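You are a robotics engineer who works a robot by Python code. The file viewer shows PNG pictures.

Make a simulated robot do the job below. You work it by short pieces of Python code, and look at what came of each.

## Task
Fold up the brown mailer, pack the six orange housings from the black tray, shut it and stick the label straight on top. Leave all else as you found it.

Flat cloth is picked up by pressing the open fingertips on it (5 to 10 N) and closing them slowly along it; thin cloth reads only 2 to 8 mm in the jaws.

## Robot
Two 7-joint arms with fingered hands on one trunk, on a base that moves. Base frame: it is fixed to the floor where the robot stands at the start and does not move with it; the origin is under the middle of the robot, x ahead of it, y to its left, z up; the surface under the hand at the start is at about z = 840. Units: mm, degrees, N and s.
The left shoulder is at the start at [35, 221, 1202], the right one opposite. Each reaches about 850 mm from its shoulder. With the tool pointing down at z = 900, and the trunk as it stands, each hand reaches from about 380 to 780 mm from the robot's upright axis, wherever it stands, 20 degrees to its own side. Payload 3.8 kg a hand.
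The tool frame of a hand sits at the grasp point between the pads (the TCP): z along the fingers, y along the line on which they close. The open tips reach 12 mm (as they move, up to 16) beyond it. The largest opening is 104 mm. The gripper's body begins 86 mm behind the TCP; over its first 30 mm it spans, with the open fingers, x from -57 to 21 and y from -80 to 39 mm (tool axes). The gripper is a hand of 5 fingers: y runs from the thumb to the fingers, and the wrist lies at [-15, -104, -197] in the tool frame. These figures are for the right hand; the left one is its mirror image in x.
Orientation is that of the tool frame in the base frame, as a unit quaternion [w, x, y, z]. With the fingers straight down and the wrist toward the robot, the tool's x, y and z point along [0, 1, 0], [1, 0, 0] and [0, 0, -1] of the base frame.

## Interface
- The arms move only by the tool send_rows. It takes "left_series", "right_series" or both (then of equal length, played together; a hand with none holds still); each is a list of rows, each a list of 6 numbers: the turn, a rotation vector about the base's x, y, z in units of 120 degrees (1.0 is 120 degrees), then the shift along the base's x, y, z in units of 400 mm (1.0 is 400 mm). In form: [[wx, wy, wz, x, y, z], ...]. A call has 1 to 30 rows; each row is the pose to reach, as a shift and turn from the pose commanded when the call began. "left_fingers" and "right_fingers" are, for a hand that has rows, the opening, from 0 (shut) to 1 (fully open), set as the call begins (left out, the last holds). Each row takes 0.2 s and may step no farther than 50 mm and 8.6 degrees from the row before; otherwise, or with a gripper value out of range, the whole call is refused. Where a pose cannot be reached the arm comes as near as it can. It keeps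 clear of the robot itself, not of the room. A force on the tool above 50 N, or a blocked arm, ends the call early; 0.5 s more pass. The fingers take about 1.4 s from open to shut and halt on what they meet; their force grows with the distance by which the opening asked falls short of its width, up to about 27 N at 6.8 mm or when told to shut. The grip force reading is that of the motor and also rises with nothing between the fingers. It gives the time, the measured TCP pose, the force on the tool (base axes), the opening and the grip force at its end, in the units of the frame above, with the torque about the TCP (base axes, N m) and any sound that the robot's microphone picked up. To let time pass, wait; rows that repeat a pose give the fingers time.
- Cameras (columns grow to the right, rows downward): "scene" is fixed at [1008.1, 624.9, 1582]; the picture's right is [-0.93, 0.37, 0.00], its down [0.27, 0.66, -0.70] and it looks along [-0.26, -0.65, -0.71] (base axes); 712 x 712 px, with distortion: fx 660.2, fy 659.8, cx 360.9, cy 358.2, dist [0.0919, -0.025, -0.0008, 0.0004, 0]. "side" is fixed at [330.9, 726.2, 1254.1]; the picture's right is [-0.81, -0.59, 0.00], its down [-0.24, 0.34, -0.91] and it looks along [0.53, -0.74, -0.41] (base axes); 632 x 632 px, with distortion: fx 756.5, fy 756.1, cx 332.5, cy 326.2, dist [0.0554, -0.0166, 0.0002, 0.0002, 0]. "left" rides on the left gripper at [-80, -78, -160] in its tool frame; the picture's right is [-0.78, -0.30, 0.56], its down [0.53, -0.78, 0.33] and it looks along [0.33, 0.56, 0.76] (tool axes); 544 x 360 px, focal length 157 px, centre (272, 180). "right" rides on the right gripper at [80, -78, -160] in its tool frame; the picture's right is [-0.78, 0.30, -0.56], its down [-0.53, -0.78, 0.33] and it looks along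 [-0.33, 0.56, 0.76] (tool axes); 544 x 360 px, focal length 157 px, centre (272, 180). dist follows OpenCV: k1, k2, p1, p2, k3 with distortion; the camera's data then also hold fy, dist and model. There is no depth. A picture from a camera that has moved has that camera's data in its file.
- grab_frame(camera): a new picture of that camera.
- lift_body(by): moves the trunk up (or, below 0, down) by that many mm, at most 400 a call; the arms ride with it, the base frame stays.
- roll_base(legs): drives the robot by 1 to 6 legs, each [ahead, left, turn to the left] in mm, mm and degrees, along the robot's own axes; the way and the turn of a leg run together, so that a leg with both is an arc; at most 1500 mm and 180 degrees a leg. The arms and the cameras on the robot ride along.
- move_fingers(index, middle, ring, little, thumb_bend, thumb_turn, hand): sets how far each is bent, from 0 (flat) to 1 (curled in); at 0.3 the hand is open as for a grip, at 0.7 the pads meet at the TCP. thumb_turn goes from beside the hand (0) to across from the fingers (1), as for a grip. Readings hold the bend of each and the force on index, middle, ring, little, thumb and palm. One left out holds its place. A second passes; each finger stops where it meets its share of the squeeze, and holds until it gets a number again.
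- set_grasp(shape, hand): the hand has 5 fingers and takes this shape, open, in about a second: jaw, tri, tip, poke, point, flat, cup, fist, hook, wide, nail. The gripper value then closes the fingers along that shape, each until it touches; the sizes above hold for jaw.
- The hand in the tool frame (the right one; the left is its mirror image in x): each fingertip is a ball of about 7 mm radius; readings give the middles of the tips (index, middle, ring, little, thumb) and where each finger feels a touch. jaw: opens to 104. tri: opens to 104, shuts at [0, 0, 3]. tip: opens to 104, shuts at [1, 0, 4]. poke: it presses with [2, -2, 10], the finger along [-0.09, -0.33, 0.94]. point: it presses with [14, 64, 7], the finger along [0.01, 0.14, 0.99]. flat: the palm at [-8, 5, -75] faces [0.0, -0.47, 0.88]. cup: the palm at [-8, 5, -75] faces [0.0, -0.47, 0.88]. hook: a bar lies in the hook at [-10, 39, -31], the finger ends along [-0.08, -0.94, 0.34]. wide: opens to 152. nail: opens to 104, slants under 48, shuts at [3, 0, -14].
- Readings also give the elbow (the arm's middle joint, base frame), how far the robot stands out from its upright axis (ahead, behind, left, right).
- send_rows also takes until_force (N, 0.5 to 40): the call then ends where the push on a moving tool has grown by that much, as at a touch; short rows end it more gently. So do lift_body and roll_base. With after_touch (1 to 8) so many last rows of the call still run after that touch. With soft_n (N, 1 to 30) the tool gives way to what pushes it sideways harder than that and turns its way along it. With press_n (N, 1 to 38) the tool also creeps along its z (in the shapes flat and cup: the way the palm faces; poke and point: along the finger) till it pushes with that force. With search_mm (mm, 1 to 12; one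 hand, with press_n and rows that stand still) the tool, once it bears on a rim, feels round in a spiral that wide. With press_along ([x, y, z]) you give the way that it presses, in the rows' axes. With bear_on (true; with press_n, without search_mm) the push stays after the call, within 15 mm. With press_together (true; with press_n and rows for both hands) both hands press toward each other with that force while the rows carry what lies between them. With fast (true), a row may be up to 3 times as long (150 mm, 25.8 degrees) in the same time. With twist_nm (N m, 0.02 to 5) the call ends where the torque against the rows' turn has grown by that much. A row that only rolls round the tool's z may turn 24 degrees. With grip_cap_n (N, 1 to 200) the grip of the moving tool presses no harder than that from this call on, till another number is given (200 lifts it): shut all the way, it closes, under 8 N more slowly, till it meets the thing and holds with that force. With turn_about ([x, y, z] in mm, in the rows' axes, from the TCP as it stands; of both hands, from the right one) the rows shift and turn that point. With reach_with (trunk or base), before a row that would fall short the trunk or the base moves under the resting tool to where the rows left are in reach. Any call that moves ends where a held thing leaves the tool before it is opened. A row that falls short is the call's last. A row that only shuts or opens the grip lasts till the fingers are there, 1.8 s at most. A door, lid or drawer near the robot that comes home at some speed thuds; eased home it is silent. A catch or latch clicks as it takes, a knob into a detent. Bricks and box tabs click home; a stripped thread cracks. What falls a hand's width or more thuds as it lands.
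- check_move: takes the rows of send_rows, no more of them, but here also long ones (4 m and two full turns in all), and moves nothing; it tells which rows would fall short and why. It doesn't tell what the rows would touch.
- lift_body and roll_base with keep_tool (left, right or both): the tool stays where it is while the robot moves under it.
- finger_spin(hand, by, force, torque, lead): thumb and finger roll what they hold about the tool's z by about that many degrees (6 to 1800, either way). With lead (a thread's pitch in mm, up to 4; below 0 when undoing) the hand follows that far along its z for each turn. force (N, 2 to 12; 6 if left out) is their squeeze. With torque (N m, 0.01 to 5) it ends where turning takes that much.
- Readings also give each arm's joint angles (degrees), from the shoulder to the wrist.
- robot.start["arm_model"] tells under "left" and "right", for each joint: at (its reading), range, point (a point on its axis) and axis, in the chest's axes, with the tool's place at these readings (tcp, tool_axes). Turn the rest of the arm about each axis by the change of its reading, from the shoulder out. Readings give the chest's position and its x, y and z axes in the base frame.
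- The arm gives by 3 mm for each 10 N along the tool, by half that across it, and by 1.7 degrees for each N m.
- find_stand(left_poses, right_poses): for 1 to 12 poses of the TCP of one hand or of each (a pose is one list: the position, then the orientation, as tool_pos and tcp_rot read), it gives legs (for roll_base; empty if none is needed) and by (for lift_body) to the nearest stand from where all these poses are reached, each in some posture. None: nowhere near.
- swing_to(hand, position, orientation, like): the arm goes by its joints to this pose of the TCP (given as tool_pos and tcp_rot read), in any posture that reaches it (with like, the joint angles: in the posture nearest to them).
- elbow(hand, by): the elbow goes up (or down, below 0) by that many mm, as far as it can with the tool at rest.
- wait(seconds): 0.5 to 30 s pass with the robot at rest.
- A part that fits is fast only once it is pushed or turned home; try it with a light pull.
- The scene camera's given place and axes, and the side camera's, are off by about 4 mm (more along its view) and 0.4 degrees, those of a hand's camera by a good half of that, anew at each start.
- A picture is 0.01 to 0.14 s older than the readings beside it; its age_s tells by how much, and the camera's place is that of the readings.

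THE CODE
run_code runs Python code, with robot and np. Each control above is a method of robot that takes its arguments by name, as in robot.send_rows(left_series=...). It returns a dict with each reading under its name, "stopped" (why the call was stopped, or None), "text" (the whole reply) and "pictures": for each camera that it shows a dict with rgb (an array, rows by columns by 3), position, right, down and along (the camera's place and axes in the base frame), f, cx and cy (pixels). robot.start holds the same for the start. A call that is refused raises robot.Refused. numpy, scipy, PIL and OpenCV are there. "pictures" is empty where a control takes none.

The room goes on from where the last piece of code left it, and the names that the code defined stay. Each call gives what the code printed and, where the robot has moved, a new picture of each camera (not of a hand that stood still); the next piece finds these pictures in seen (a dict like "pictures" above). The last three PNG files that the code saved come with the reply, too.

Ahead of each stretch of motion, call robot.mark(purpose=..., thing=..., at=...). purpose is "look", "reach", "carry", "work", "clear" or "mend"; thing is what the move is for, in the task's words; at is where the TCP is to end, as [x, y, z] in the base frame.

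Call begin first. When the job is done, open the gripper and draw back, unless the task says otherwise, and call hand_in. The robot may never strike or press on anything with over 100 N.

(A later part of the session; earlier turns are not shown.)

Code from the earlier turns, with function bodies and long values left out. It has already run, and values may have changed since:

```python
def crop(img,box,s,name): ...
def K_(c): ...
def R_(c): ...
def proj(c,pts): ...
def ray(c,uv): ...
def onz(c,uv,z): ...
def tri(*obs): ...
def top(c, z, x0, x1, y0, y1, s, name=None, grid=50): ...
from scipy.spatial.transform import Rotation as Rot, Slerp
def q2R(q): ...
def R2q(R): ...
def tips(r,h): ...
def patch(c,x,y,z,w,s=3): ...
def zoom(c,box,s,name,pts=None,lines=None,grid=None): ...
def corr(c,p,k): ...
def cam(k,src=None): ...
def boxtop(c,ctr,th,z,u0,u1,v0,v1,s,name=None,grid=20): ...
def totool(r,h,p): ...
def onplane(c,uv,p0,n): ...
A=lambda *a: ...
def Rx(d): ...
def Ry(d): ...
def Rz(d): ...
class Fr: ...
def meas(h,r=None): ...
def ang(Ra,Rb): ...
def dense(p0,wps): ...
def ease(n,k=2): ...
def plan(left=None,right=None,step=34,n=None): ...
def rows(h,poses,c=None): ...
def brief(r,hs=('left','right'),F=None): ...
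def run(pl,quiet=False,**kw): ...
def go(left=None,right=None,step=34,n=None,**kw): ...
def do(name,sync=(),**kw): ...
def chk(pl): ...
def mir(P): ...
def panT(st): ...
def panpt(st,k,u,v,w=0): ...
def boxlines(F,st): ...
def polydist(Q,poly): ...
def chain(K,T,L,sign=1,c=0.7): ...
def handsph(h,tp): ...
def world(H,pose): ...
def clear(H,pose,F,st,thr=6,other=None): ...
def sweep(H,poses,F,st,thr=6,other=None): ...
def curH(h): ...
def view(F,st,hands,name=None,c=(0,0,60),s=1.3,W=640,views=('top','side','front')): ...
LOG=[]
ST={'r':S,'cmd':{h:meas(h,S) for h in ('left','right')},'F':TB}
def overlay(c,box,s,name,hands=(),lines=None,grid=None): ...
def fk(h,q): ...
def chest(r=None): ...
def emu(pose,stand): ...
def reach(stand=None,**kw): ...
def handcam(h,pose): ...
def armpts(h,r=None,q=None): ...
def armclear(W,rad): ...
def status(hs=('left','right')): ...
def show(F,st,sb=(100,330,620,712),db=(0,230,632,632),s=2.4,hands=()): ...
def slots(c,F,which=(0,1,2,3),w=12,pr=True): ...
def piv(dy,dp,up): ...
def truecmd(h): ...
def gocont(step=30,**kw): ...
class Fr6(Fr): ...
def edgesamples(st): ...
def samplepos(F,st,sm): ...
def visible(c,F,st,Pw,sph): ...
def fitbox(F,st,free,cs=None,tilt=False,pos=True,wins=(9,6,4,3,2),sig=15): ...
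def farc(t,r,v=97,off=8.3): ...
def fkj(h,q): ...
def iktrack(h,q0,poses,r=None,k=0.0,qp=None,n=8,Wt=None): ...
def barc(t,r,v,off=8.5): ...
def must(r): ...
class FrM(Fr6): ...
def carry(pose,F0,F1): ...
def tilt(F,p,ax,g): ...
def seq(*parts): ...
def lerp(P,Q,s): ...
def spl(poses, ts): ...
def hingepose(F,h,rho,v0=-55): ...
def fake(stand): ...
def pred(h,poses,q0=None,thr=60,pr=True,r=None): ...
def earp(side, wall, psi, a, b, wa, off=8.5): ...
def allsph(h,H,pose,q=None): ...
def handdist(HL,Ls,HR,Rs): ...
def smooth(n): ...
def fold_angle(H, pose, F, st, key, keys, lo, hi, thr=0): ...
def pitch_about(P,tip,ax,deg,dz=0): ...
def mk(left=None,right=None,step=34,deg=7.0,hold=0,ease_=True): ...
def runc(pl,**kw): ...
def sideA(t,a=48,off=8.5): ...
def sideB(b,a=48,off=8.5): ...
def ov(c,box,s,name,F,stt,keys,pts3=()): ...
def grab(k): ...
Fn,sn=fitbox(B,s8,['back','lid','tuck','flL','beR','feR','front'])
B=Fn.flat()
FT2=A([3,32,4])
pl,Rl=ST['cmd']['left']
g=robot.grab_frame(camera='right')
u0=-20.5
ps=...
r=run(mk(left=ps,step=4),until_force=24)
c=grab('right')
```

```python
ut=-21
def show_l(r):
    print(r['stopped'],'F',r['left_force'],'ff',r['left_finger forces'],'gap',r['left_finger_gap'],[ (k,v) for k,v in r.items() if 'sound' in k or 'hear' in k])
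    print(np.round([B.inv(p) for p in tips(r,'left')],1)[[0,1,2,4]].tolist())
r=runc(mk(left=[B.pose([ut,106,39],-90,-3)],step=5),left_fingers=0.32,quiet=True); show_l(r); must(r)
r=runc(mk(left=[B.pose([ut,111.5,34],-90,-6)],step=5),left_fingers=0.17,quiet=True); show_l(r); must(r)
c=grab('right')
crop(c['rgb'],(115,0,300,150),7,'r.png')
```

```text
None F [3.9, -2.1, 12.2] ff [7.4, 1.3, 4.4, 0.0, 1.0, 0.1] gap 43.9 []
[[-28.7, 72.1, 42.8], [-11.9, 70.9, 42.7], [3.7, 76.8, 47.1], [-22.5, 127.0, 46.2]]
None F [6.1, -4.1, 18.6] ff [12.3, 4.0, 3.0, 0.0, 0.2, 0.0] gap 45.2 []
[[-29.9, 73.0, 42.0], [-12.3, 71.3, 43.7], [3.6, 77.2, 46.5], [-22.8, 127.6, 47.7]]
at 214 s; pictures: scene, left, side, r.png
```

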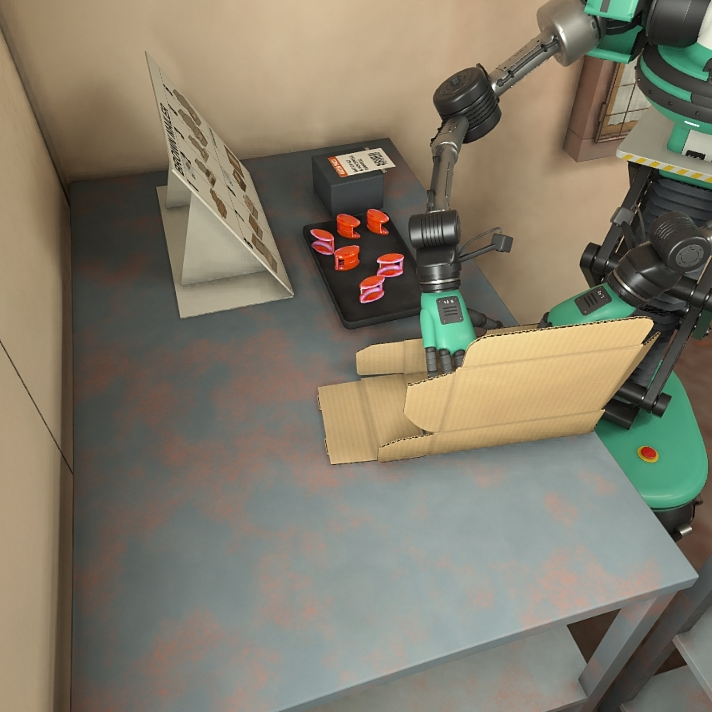

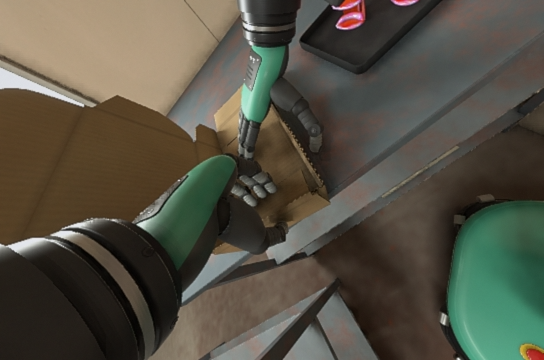

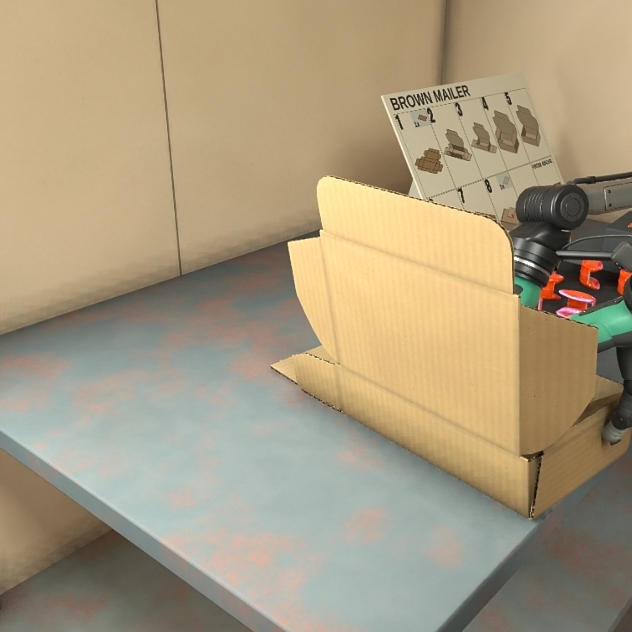

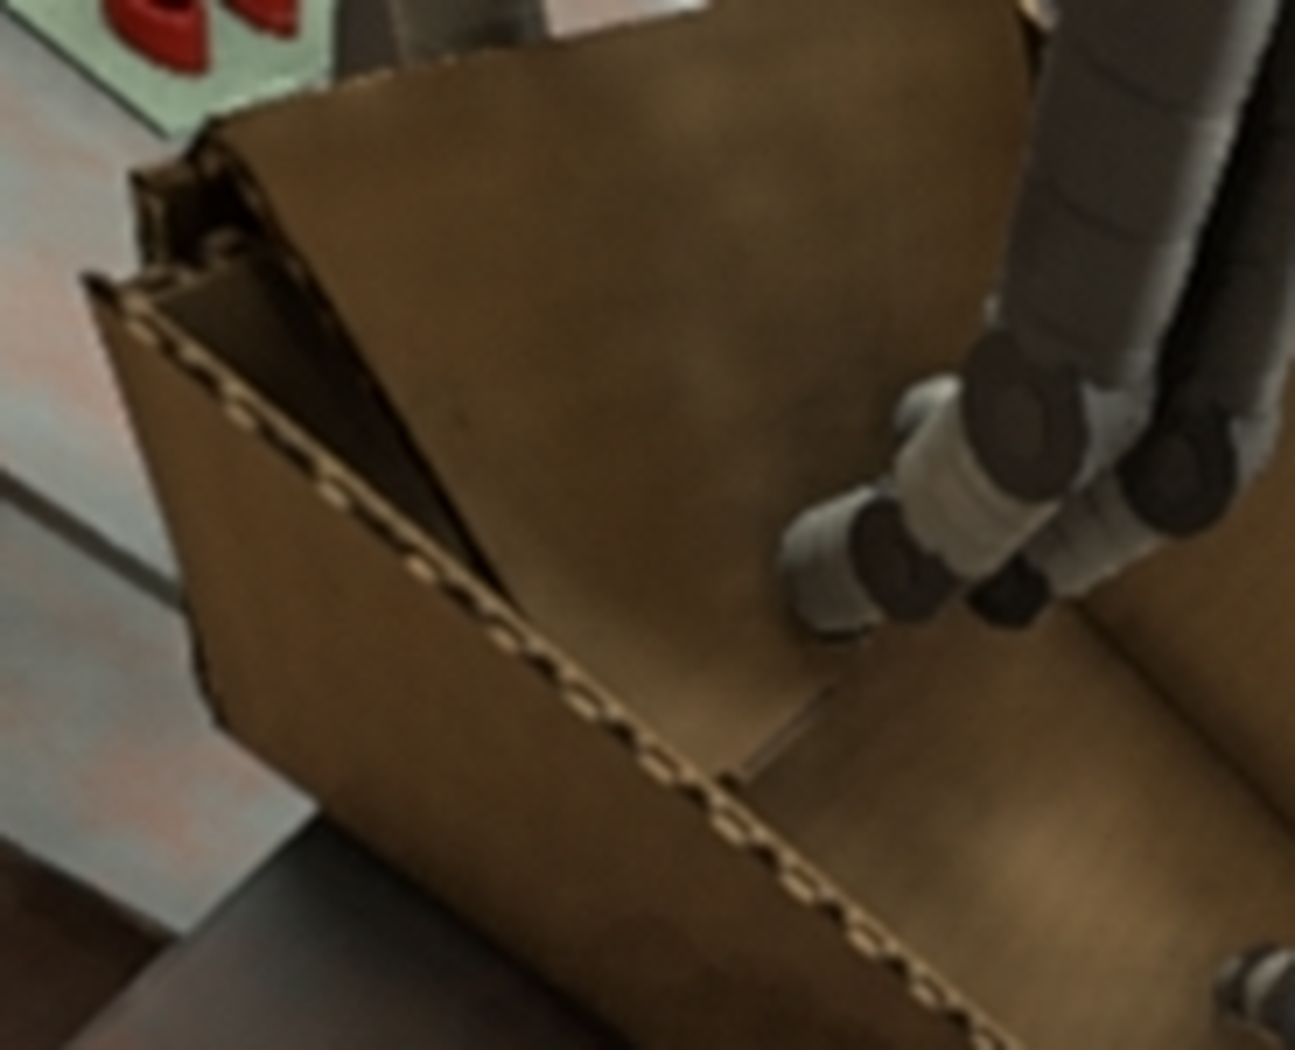

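```python
cR=grab('right'); cL=grab('left'); cS=grab('side')
crop(cR['rgb'],(120,10,200,80),16,'r.png')
crop(cL['rgb'],(270,150,350,230),14,'s.png')
crop(cS['rgb'],(500,400,632,530),9,'d.png')
```

```text
at 214 s; pictures: r.png, s.png, d.png
```

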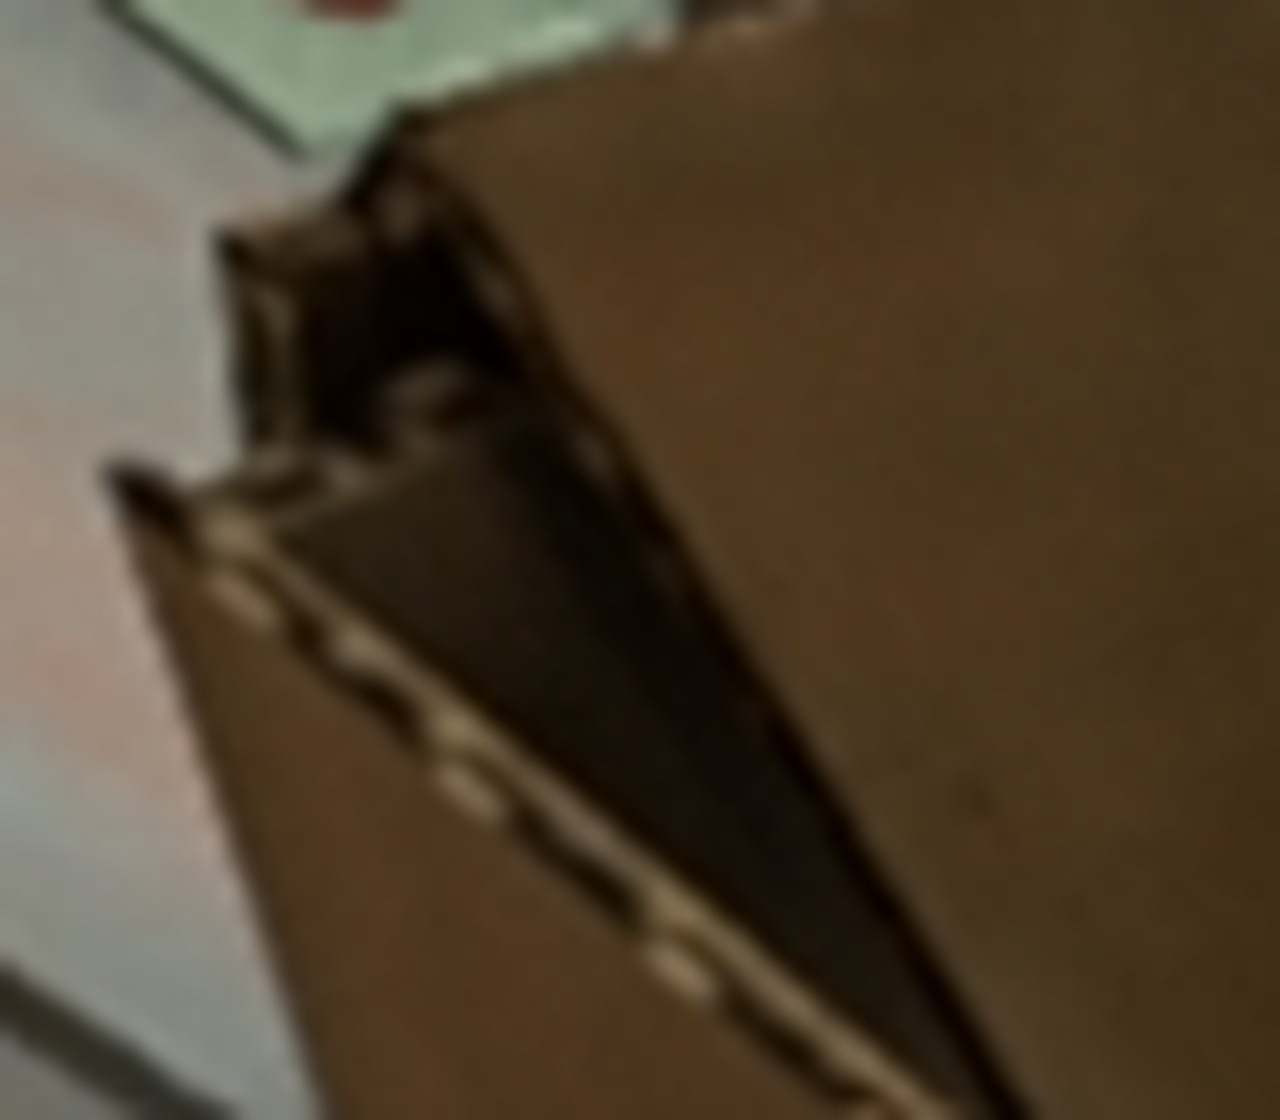

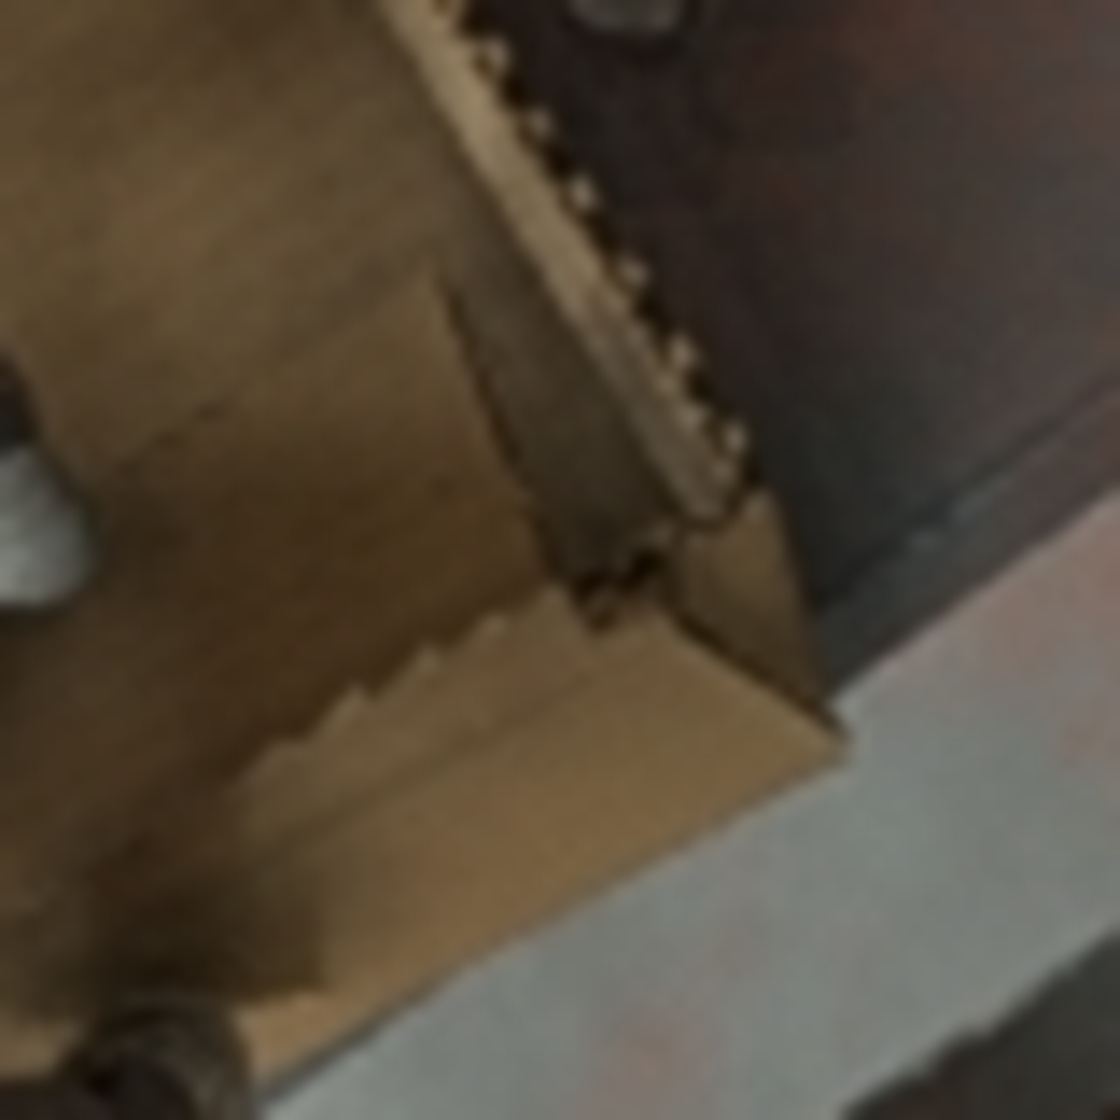

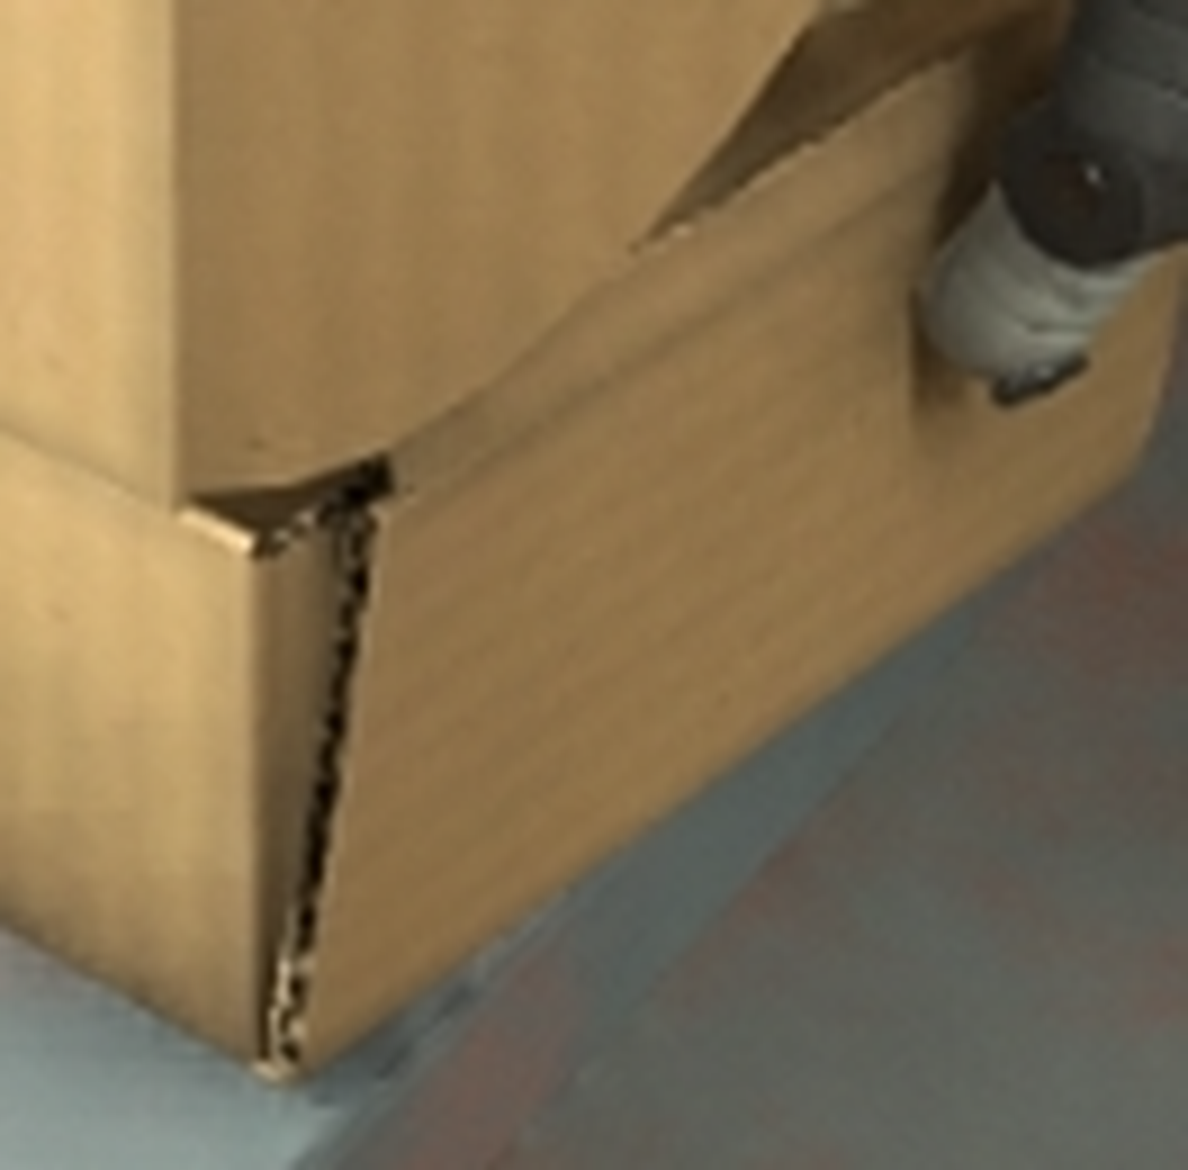

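```python
print(ST['r']['left_fingertips'],ST['r']['right_bend'],ST['r']['right_fingertips'][4],ST['r']['right_force'])
print([ (b,np.round(sideB(b,20),1).tolist()) for b in (105,115,125,135,145,155)])
MT=A([3,0,3.5])
ps=[B.pose([ut+3,104,52],-90,6,tip=MT),B.pose([ut+3,110,64],-90,19,tip=MT)]
robot.mark(purpose='mend',thing='brown mailer: free the jammed left side wall',at=[float(x) for x in ps[-1][0]])
r=runc(mk(left=ps,step=9),left_fingers=0.21,quiet=True); show_l(r); must(r)
print(r['right_force'])
r=do('move_fingers',hand='right',thumb_bend=0.70,thumb_turn=0.25)
print(r['right_force'],r['right_bend'],r['right_finger forces'],r['right_fingertips'][4])
print(np.round([B.inv(p) for p in tips(r,'right')],1)[[1,4]])
c=grab('right')
crop(c['rgb'],(115,0,300,190),6,'r.png')
```

```text
[[-6.7, 33.3, 4.2], [10.9, 34.9, 2.5], [26.8, 28.8, 0.1], [43.2, 27.7, -11.5], [0.4, -21.6, 2.1]] [0.0, 0.0, 0.0, 0.0, 0.38, 0.24] [86.4, -14.3, -40.0] [0.4, 1.9, 13.0]
[(105, [92.2, 71.2]), (115, [91.7, 67.0]), (125, [91.9, 62.8]), (135, [92.8, 58.7]), (145, [94.3, 54.8]), (155, [96.5, 51.3])]
None F [-0.1, -1.7, 1.1] ff [1.7, 1.2, 0.1, 0.1, 1.9, 0.0] gap 25.9 []
[[-28.4, 91.2, 70.3], [-10.9, 89.5, 69.7], [4.4, 89.2, 74.3], [-23.1, 127.6, 58.8]]
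[-0.8, -0.9, 4.4]
[-0.9, -1.4, 3.4] [0.0, 0.0, 0.0, 0.0, 0.76, 0.26] [0.1, 3.3, 0.0, 0.0, 0.9, 0.0] [77.1, 2.7, -33.0]
[[ 25.4 -40.8   6. ]
 [-84.6  38.4  19.3]]
at 219 s; pictures: scene, right, left, side, r.png
```

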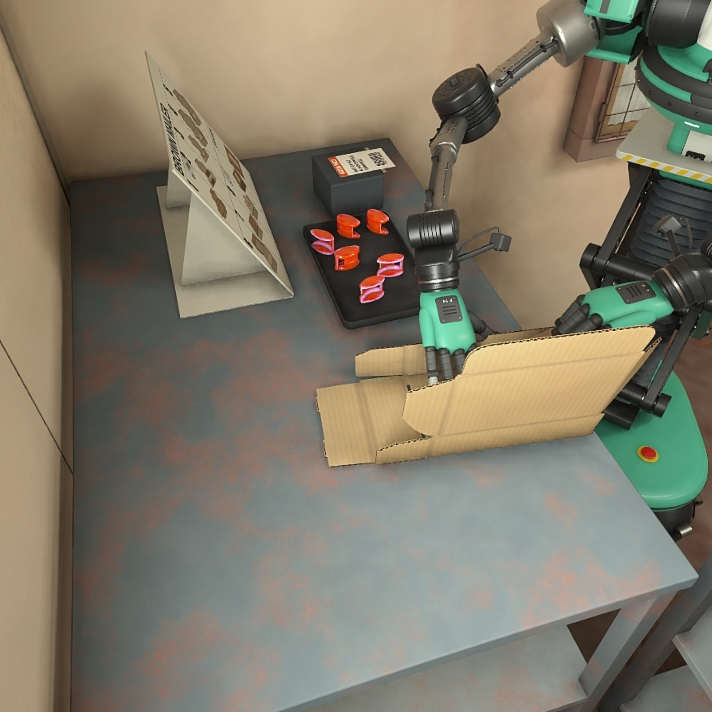

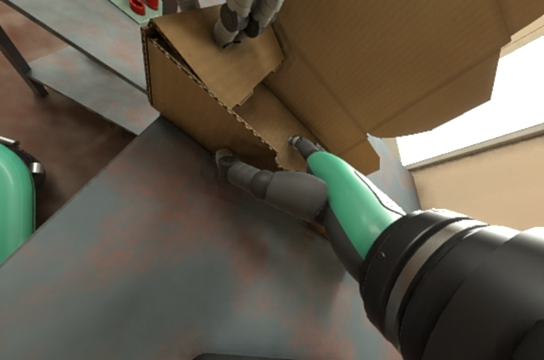

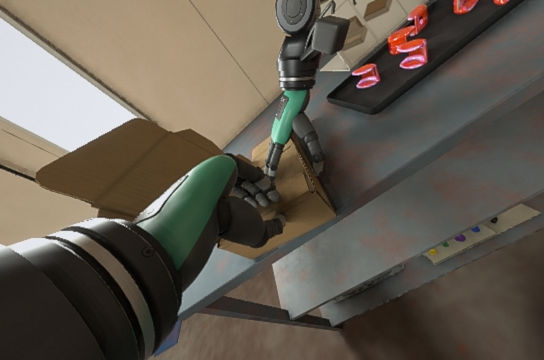

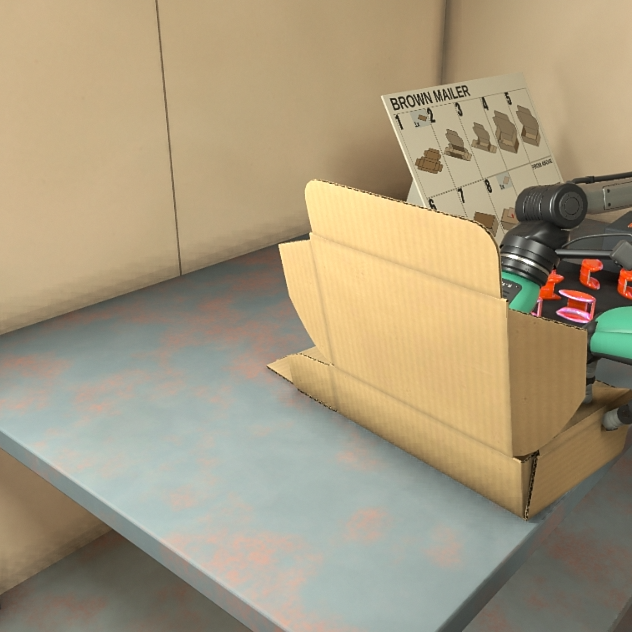

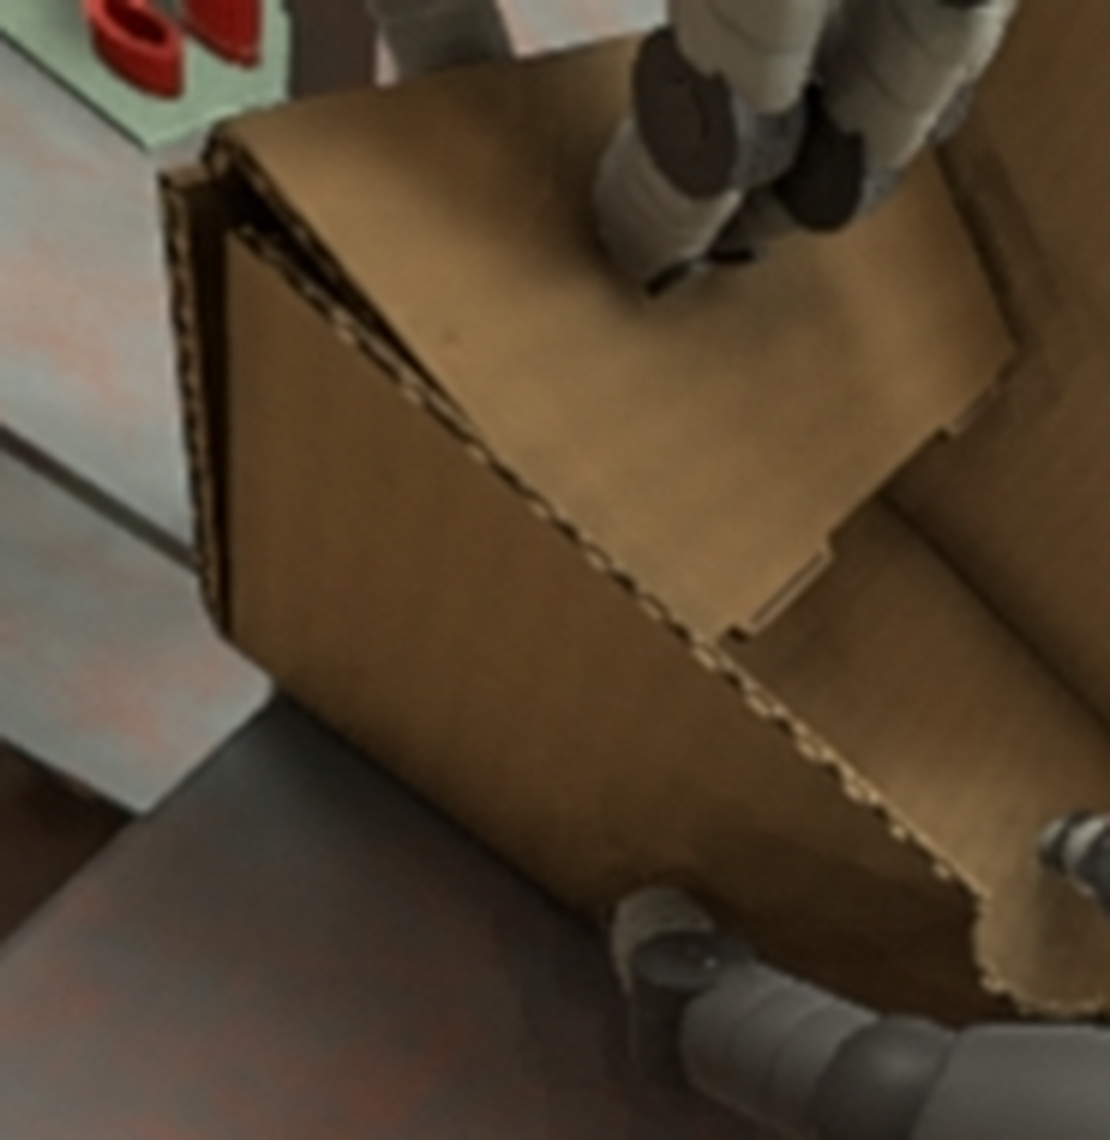

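```python
sn.update(front=88)
Fn,s_=fitbox(B,sn,['back','lid','tuck','flL','beR','feR','front'])
print(B.inv(Fn.o),Fn.th-B.th)
B=Fn.flat(); sn=s_
print(np.round([B.inv(p) for p in tips(ST['r'],'left')],1)[[0,1,4]])
p,R=ST['cmd']['left']; m=B.inv(p+R@MT); print(m)
ut=m[0]
ps=[B.pose([ut,110,58],-90,12,tip=MT),B.pose([ut,110,49],-90,3,tip=MT)]
robot.mark(purpose='work',thing='brown mailer: roll the left side wall',at=[float(x) for x in ps[-1][0]])
r=runc(mk(left=ps,step=4),until_force=28,quiet=True); show_l(r)
print(r['right_force'],r['right_finger forces'])
c=grab('right')
crop(c['rgb'],(115,0,300,190),6,'r.png')
```

```text
Fr6([597.4, 112.1, 842.0, 77.6, 0.0, 0.0]) {'back': 76.7, 'lid': 1.7, 'tuck': -3.2, 'flL': 34.1, 'beR': -2.2, 'feR': -5.0, 'front': 88.5} med 0.38 n 420
[ 3.06 -2.49  0.  ] -0.14556434939899532
[[-31.7  95.4  69.5]
 [-13.9  94.8  70.6]
 [-25.4 127.4  60.8]]
[-21.34 112.44  64.  ]
None F [0.9, 1.8, 15.7] ff [10.7, 3.3, 0.0, 0.1, 2.9, 0.0] gap 22.5 []
[[-30.8, 88.9, 59.3], [-14.0, 87.9, 60.4], [1.5, 82.9, 63.9], [-25.2, 124.0, 59.7]]
[-0.3, -1.8, 1.6] [0.0, 1.6, 0.0, 0.1, 3.3, 0.6]
at 221 s; pictures: scene, right, left, side, r.png
```

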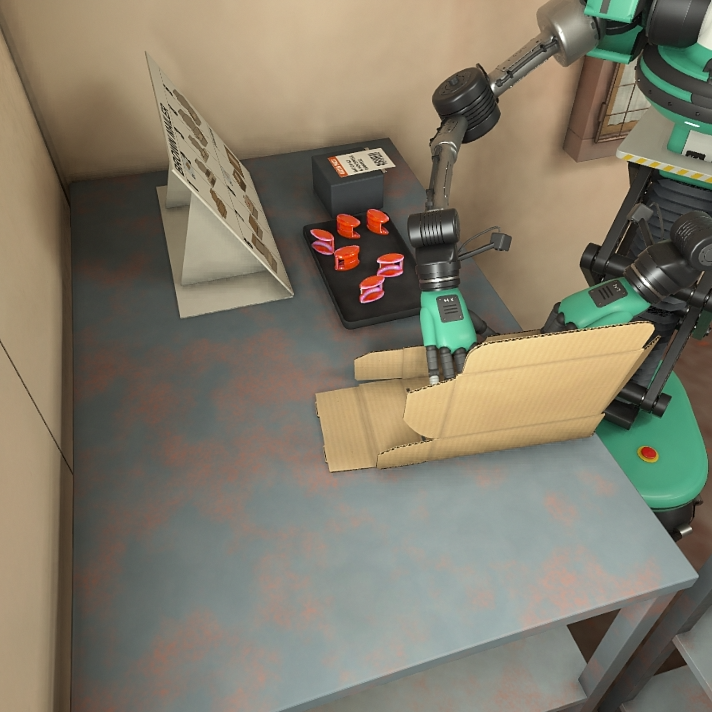

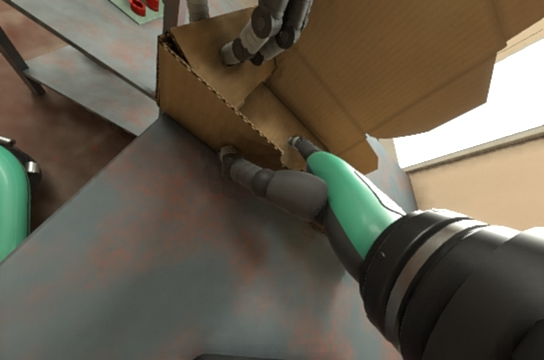

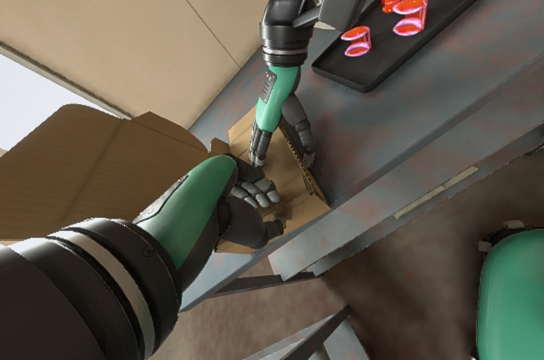

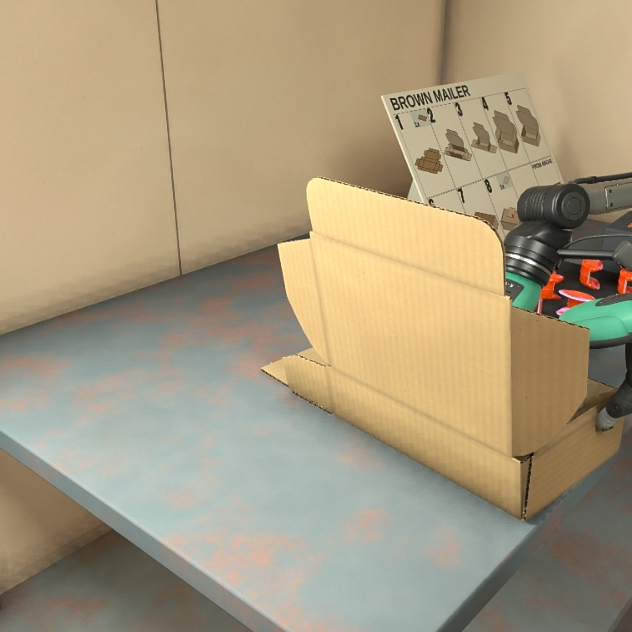

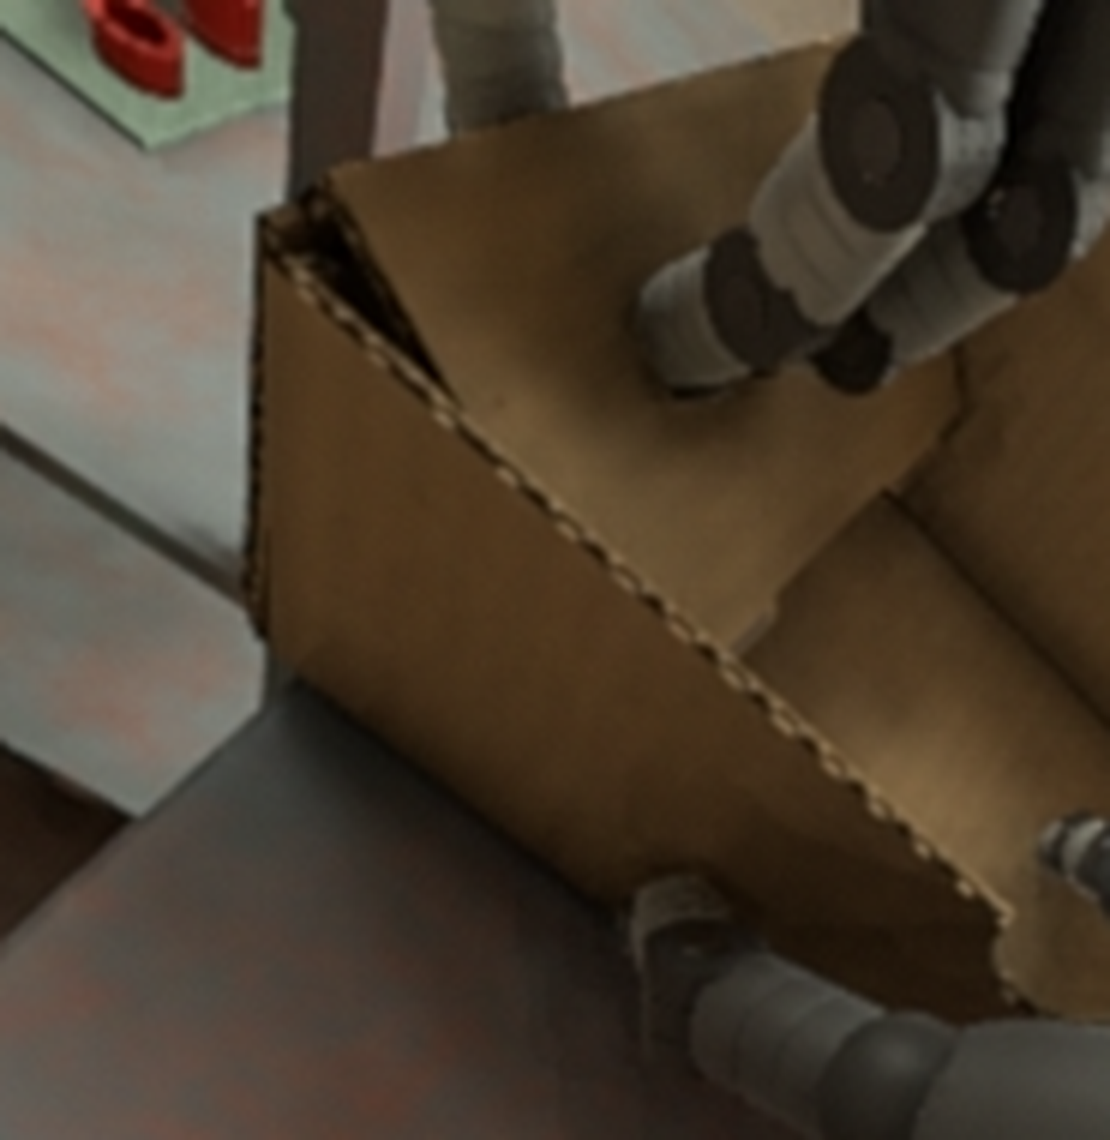

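```python
Fn,s_=fitbox(B,sn,['back','lid','tuck','flL','beR','feR','front'])
print(B.inv(Fn.o),Fn.th-B.th)
B=Fn.flat(); sn=s_
print(np.round([B.inv(p) for p in tips(ST['r'],'left')],1)[[0,1,2,4]])
p,R=ST['cmd']['left']; print(B.inv(p+R@MT))
cR=grab('right'); cL=grab('left'); cS=grab('side')
crop(cR['rgb'],(140,10,220,80),16,'r.png')
crop(cL['rgb'],(200,150,350,270),9,'s.png')
crop(cS['rgb'],(500,400,632,530),9,'d.png')
```

```text
Fr6([599.9, 115.9, 842.0, 78.6, 0.0, 0.0]) {'back': 78.3, 'lid': 1.7, 'tuck': -3.3, 'flL': 33.7, 'beR': -2.4, 'feR': -5.7, 'front': 88.3} med 0.16 n 406
[ 4.21 -1.61  0.  ] 1.0498309037646436
[[-33.4  91.1  59.3]
 [-16.6  89.8  60.4]
 [ -1.2  84.5  63.9]
 [-27.1 126.1  59.7]]
[-23.51 112.06  49.  ]
at 221 s; pictures: r.png, s.png, d.png
```

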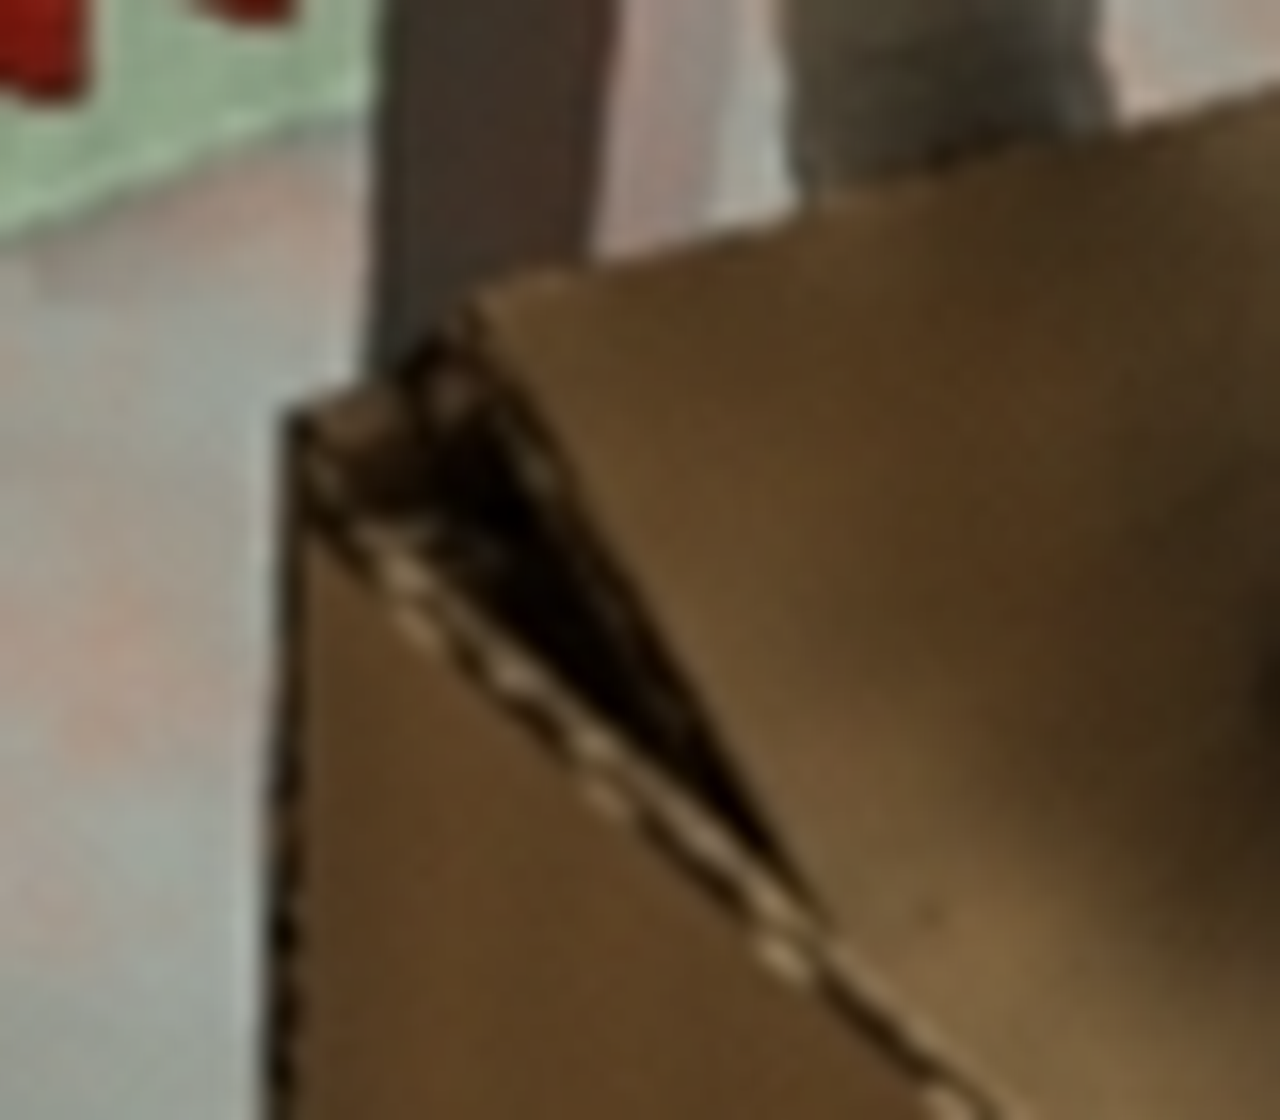

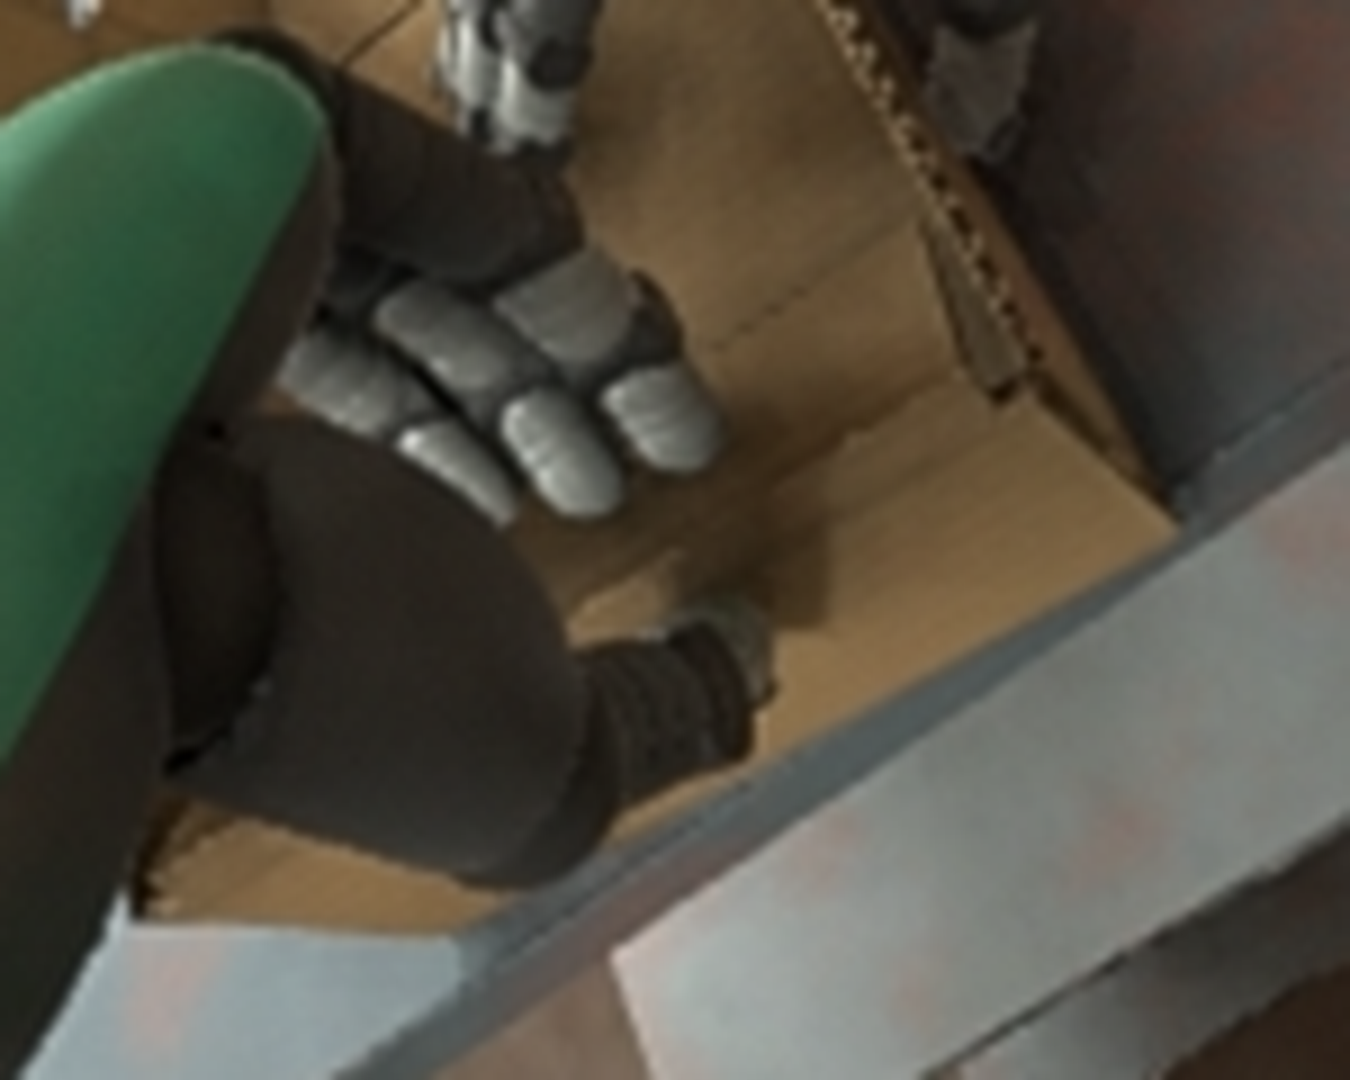

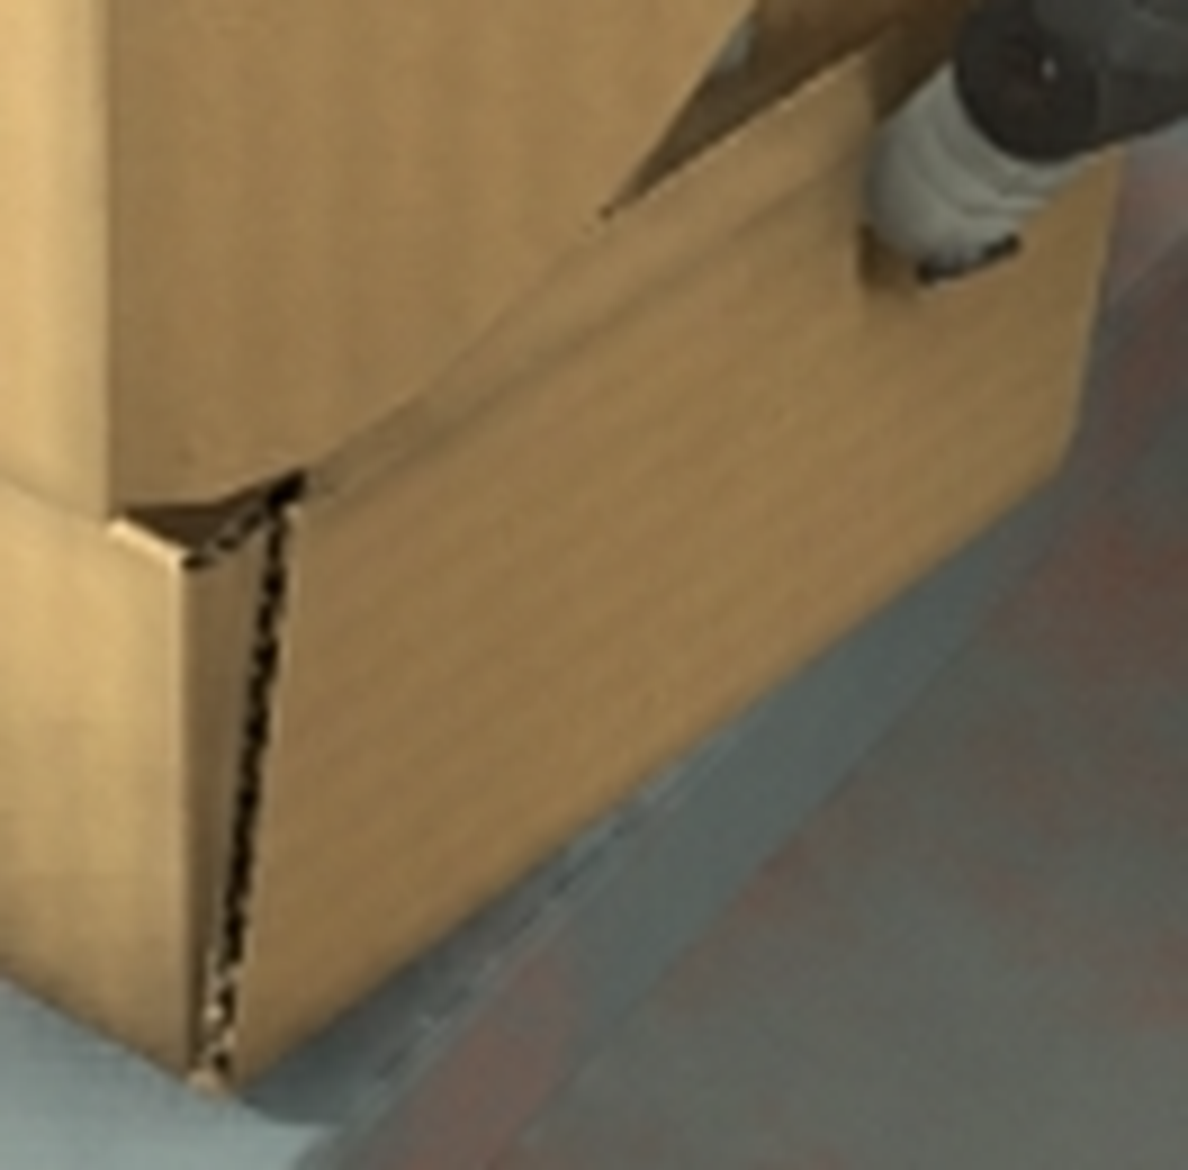

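```python
sh=[]
for L in LOG:
    rr=L if isinstance(L,dict) else L[-1]
    s_=rr.get('right_shape')
    if not sh or sh[-1][1]!=s_: sh.append((rr['clock'],s_))
print(sh)
top_=panpt(sn,'tuck',346.5,-50); print('tuck top',top_, panpt(sn,'tuck',320,-50), panpt(sn,'lid',289.5,-50))
s90=dict(sn); s90.update(back=89,lid=6,tuck=0); print(panpt(s90,'tuck',346.5,-50),panpt(s90,'tuck',325,-50),panpt(s90,'flL',240,161.5))
FT1R=A([-3,59,3.5])
p,R=ST['cmd']['right']; print(B.inv(p))
for yaw,pit in [(-10,20),(-20,25),(-20,35),(0,25)]:
    ps=[(p+A([0,0,60])-B.R@A([10,0,0]),R),B.pose([50,-50,220],yaw*0.7,pit*0.6,tip=FT1R),B.pose([100,-50,292],yaw,pit,tip=FT1R),B.pose([148,-50,285],yaw,pit,tip=FT1R),B.pose([146,-50,245],yaw,pit,tip=FT1R),B.pose([70,-50,250],yaw,pit,tip=FT1R)]
    print(yaw,pit)
    try: print(pred('right',ps))
    except Exception as e: print(e)
```

```text
[(3.1, 'jaw'), (18.7, 'wide'), (24.5, 'fingers'), (42.4, 'wide'), (68.4, 'fingers'), (130.7, 'jaw'), (144.7, 'fingers')]
tuck top [128.39 -50.   265.79] [122.31 -50.   240.  ] [115.32 -50.   210.31]
[ 59.66 -50.   270.11] [ 61.54 -50.   248.69] [ 39.12 152.44 161.4 ]
[-95.04 -32.47 -24.03]
-10 20
  right q_end [73, 30, -50, 75, 65, -54, -2] margin [85, 36, 90, 47, 90, 52, 149] {}
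[ 73.25  30.21 -50.13  75.28  65.18 -53.96  -2.4 ]
-20 25
  right q_end [69, 32, -52, 85, 47, -50, 19] margin [90, 39, 90, 59, 90, 52, 149] {}
[ 69.19  32.   -51.64  84.93  46.9  -50.46  19.03]
-20 35
  right q_end [61, 33, -48, 89, 37, -39, 22] margin [98, 42, 90, 55, 90, 52, 149] {}
[ 60.64  33.12 -47.74  89.04  37.43 -39.4   22.24]
0 25
  right q_end [71, 29, -45, 69, 80, -52, -25] margin [86, 34, 90, 38, 83, 52, 136] {}
[ 70.53  29.1  -44.82  68.59  79.73 -51.72 -24.91]
at 221 s; pictures: none, as the robot has not moved
```

```python
p,R=ST['cmd']['left']
q=p+B.R@A([0,-4,-2])
robot.mark(purpose='work',thing='brown mailer: hold the front wall with the side wall',at=[float(x) for x in q])
r=runc(mk(left=[(q,R)],step=3),quiet=True); show_l(r); print(B.R.T@A(r['left_force']))
r=do('move_fingers',hand='right',thumb_bend=0.4); show_l(r); print(B.R.T@A(r['left_force']))
print(r['right_force'],r['right_bend'],r['right_finger forces'],r['right_fingertips'][4])
c=grab('right')
crop(c['rgb'],(115,0,300,190),6,'r.png')
```

```text
None F [-2.9, 1.4, 17.4] ff [10.0, 3.1, 0.0, 0.1, 6.6, 0.0] gap 23.5 []
[[-35.2, 91.3, 58.6], [-18.0, 87.9, 58.5], [-2.5, 82.6, 61.9], [-27.9, 125.0, 56.6]]
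[ 0.8   3.12 17.4 ]
None F [-1.9, 1.2, 16.9] ff [9.9, 3.2, 0.0, 0.0, 6.2, 0.1] gap 23.5 []
[[-35.2, 91.3, 58.7], [-18.0, 87.9, 58.5], [-2.5, 82.6, 62.0], [-27.9, 124.9, 56.6]]
[ 0.8  2.1 16.9]
[-0.8, -1.3, 3.1] [0.0, 0.0, 0.0, 0.0, 0.38, 0.24] [0.1, 2.6, 0.0, 0.1, 0.0, 0.0] [93.4, -39.0, -46.3]
at 225 s; pictures: scene, right, side, r.png
```

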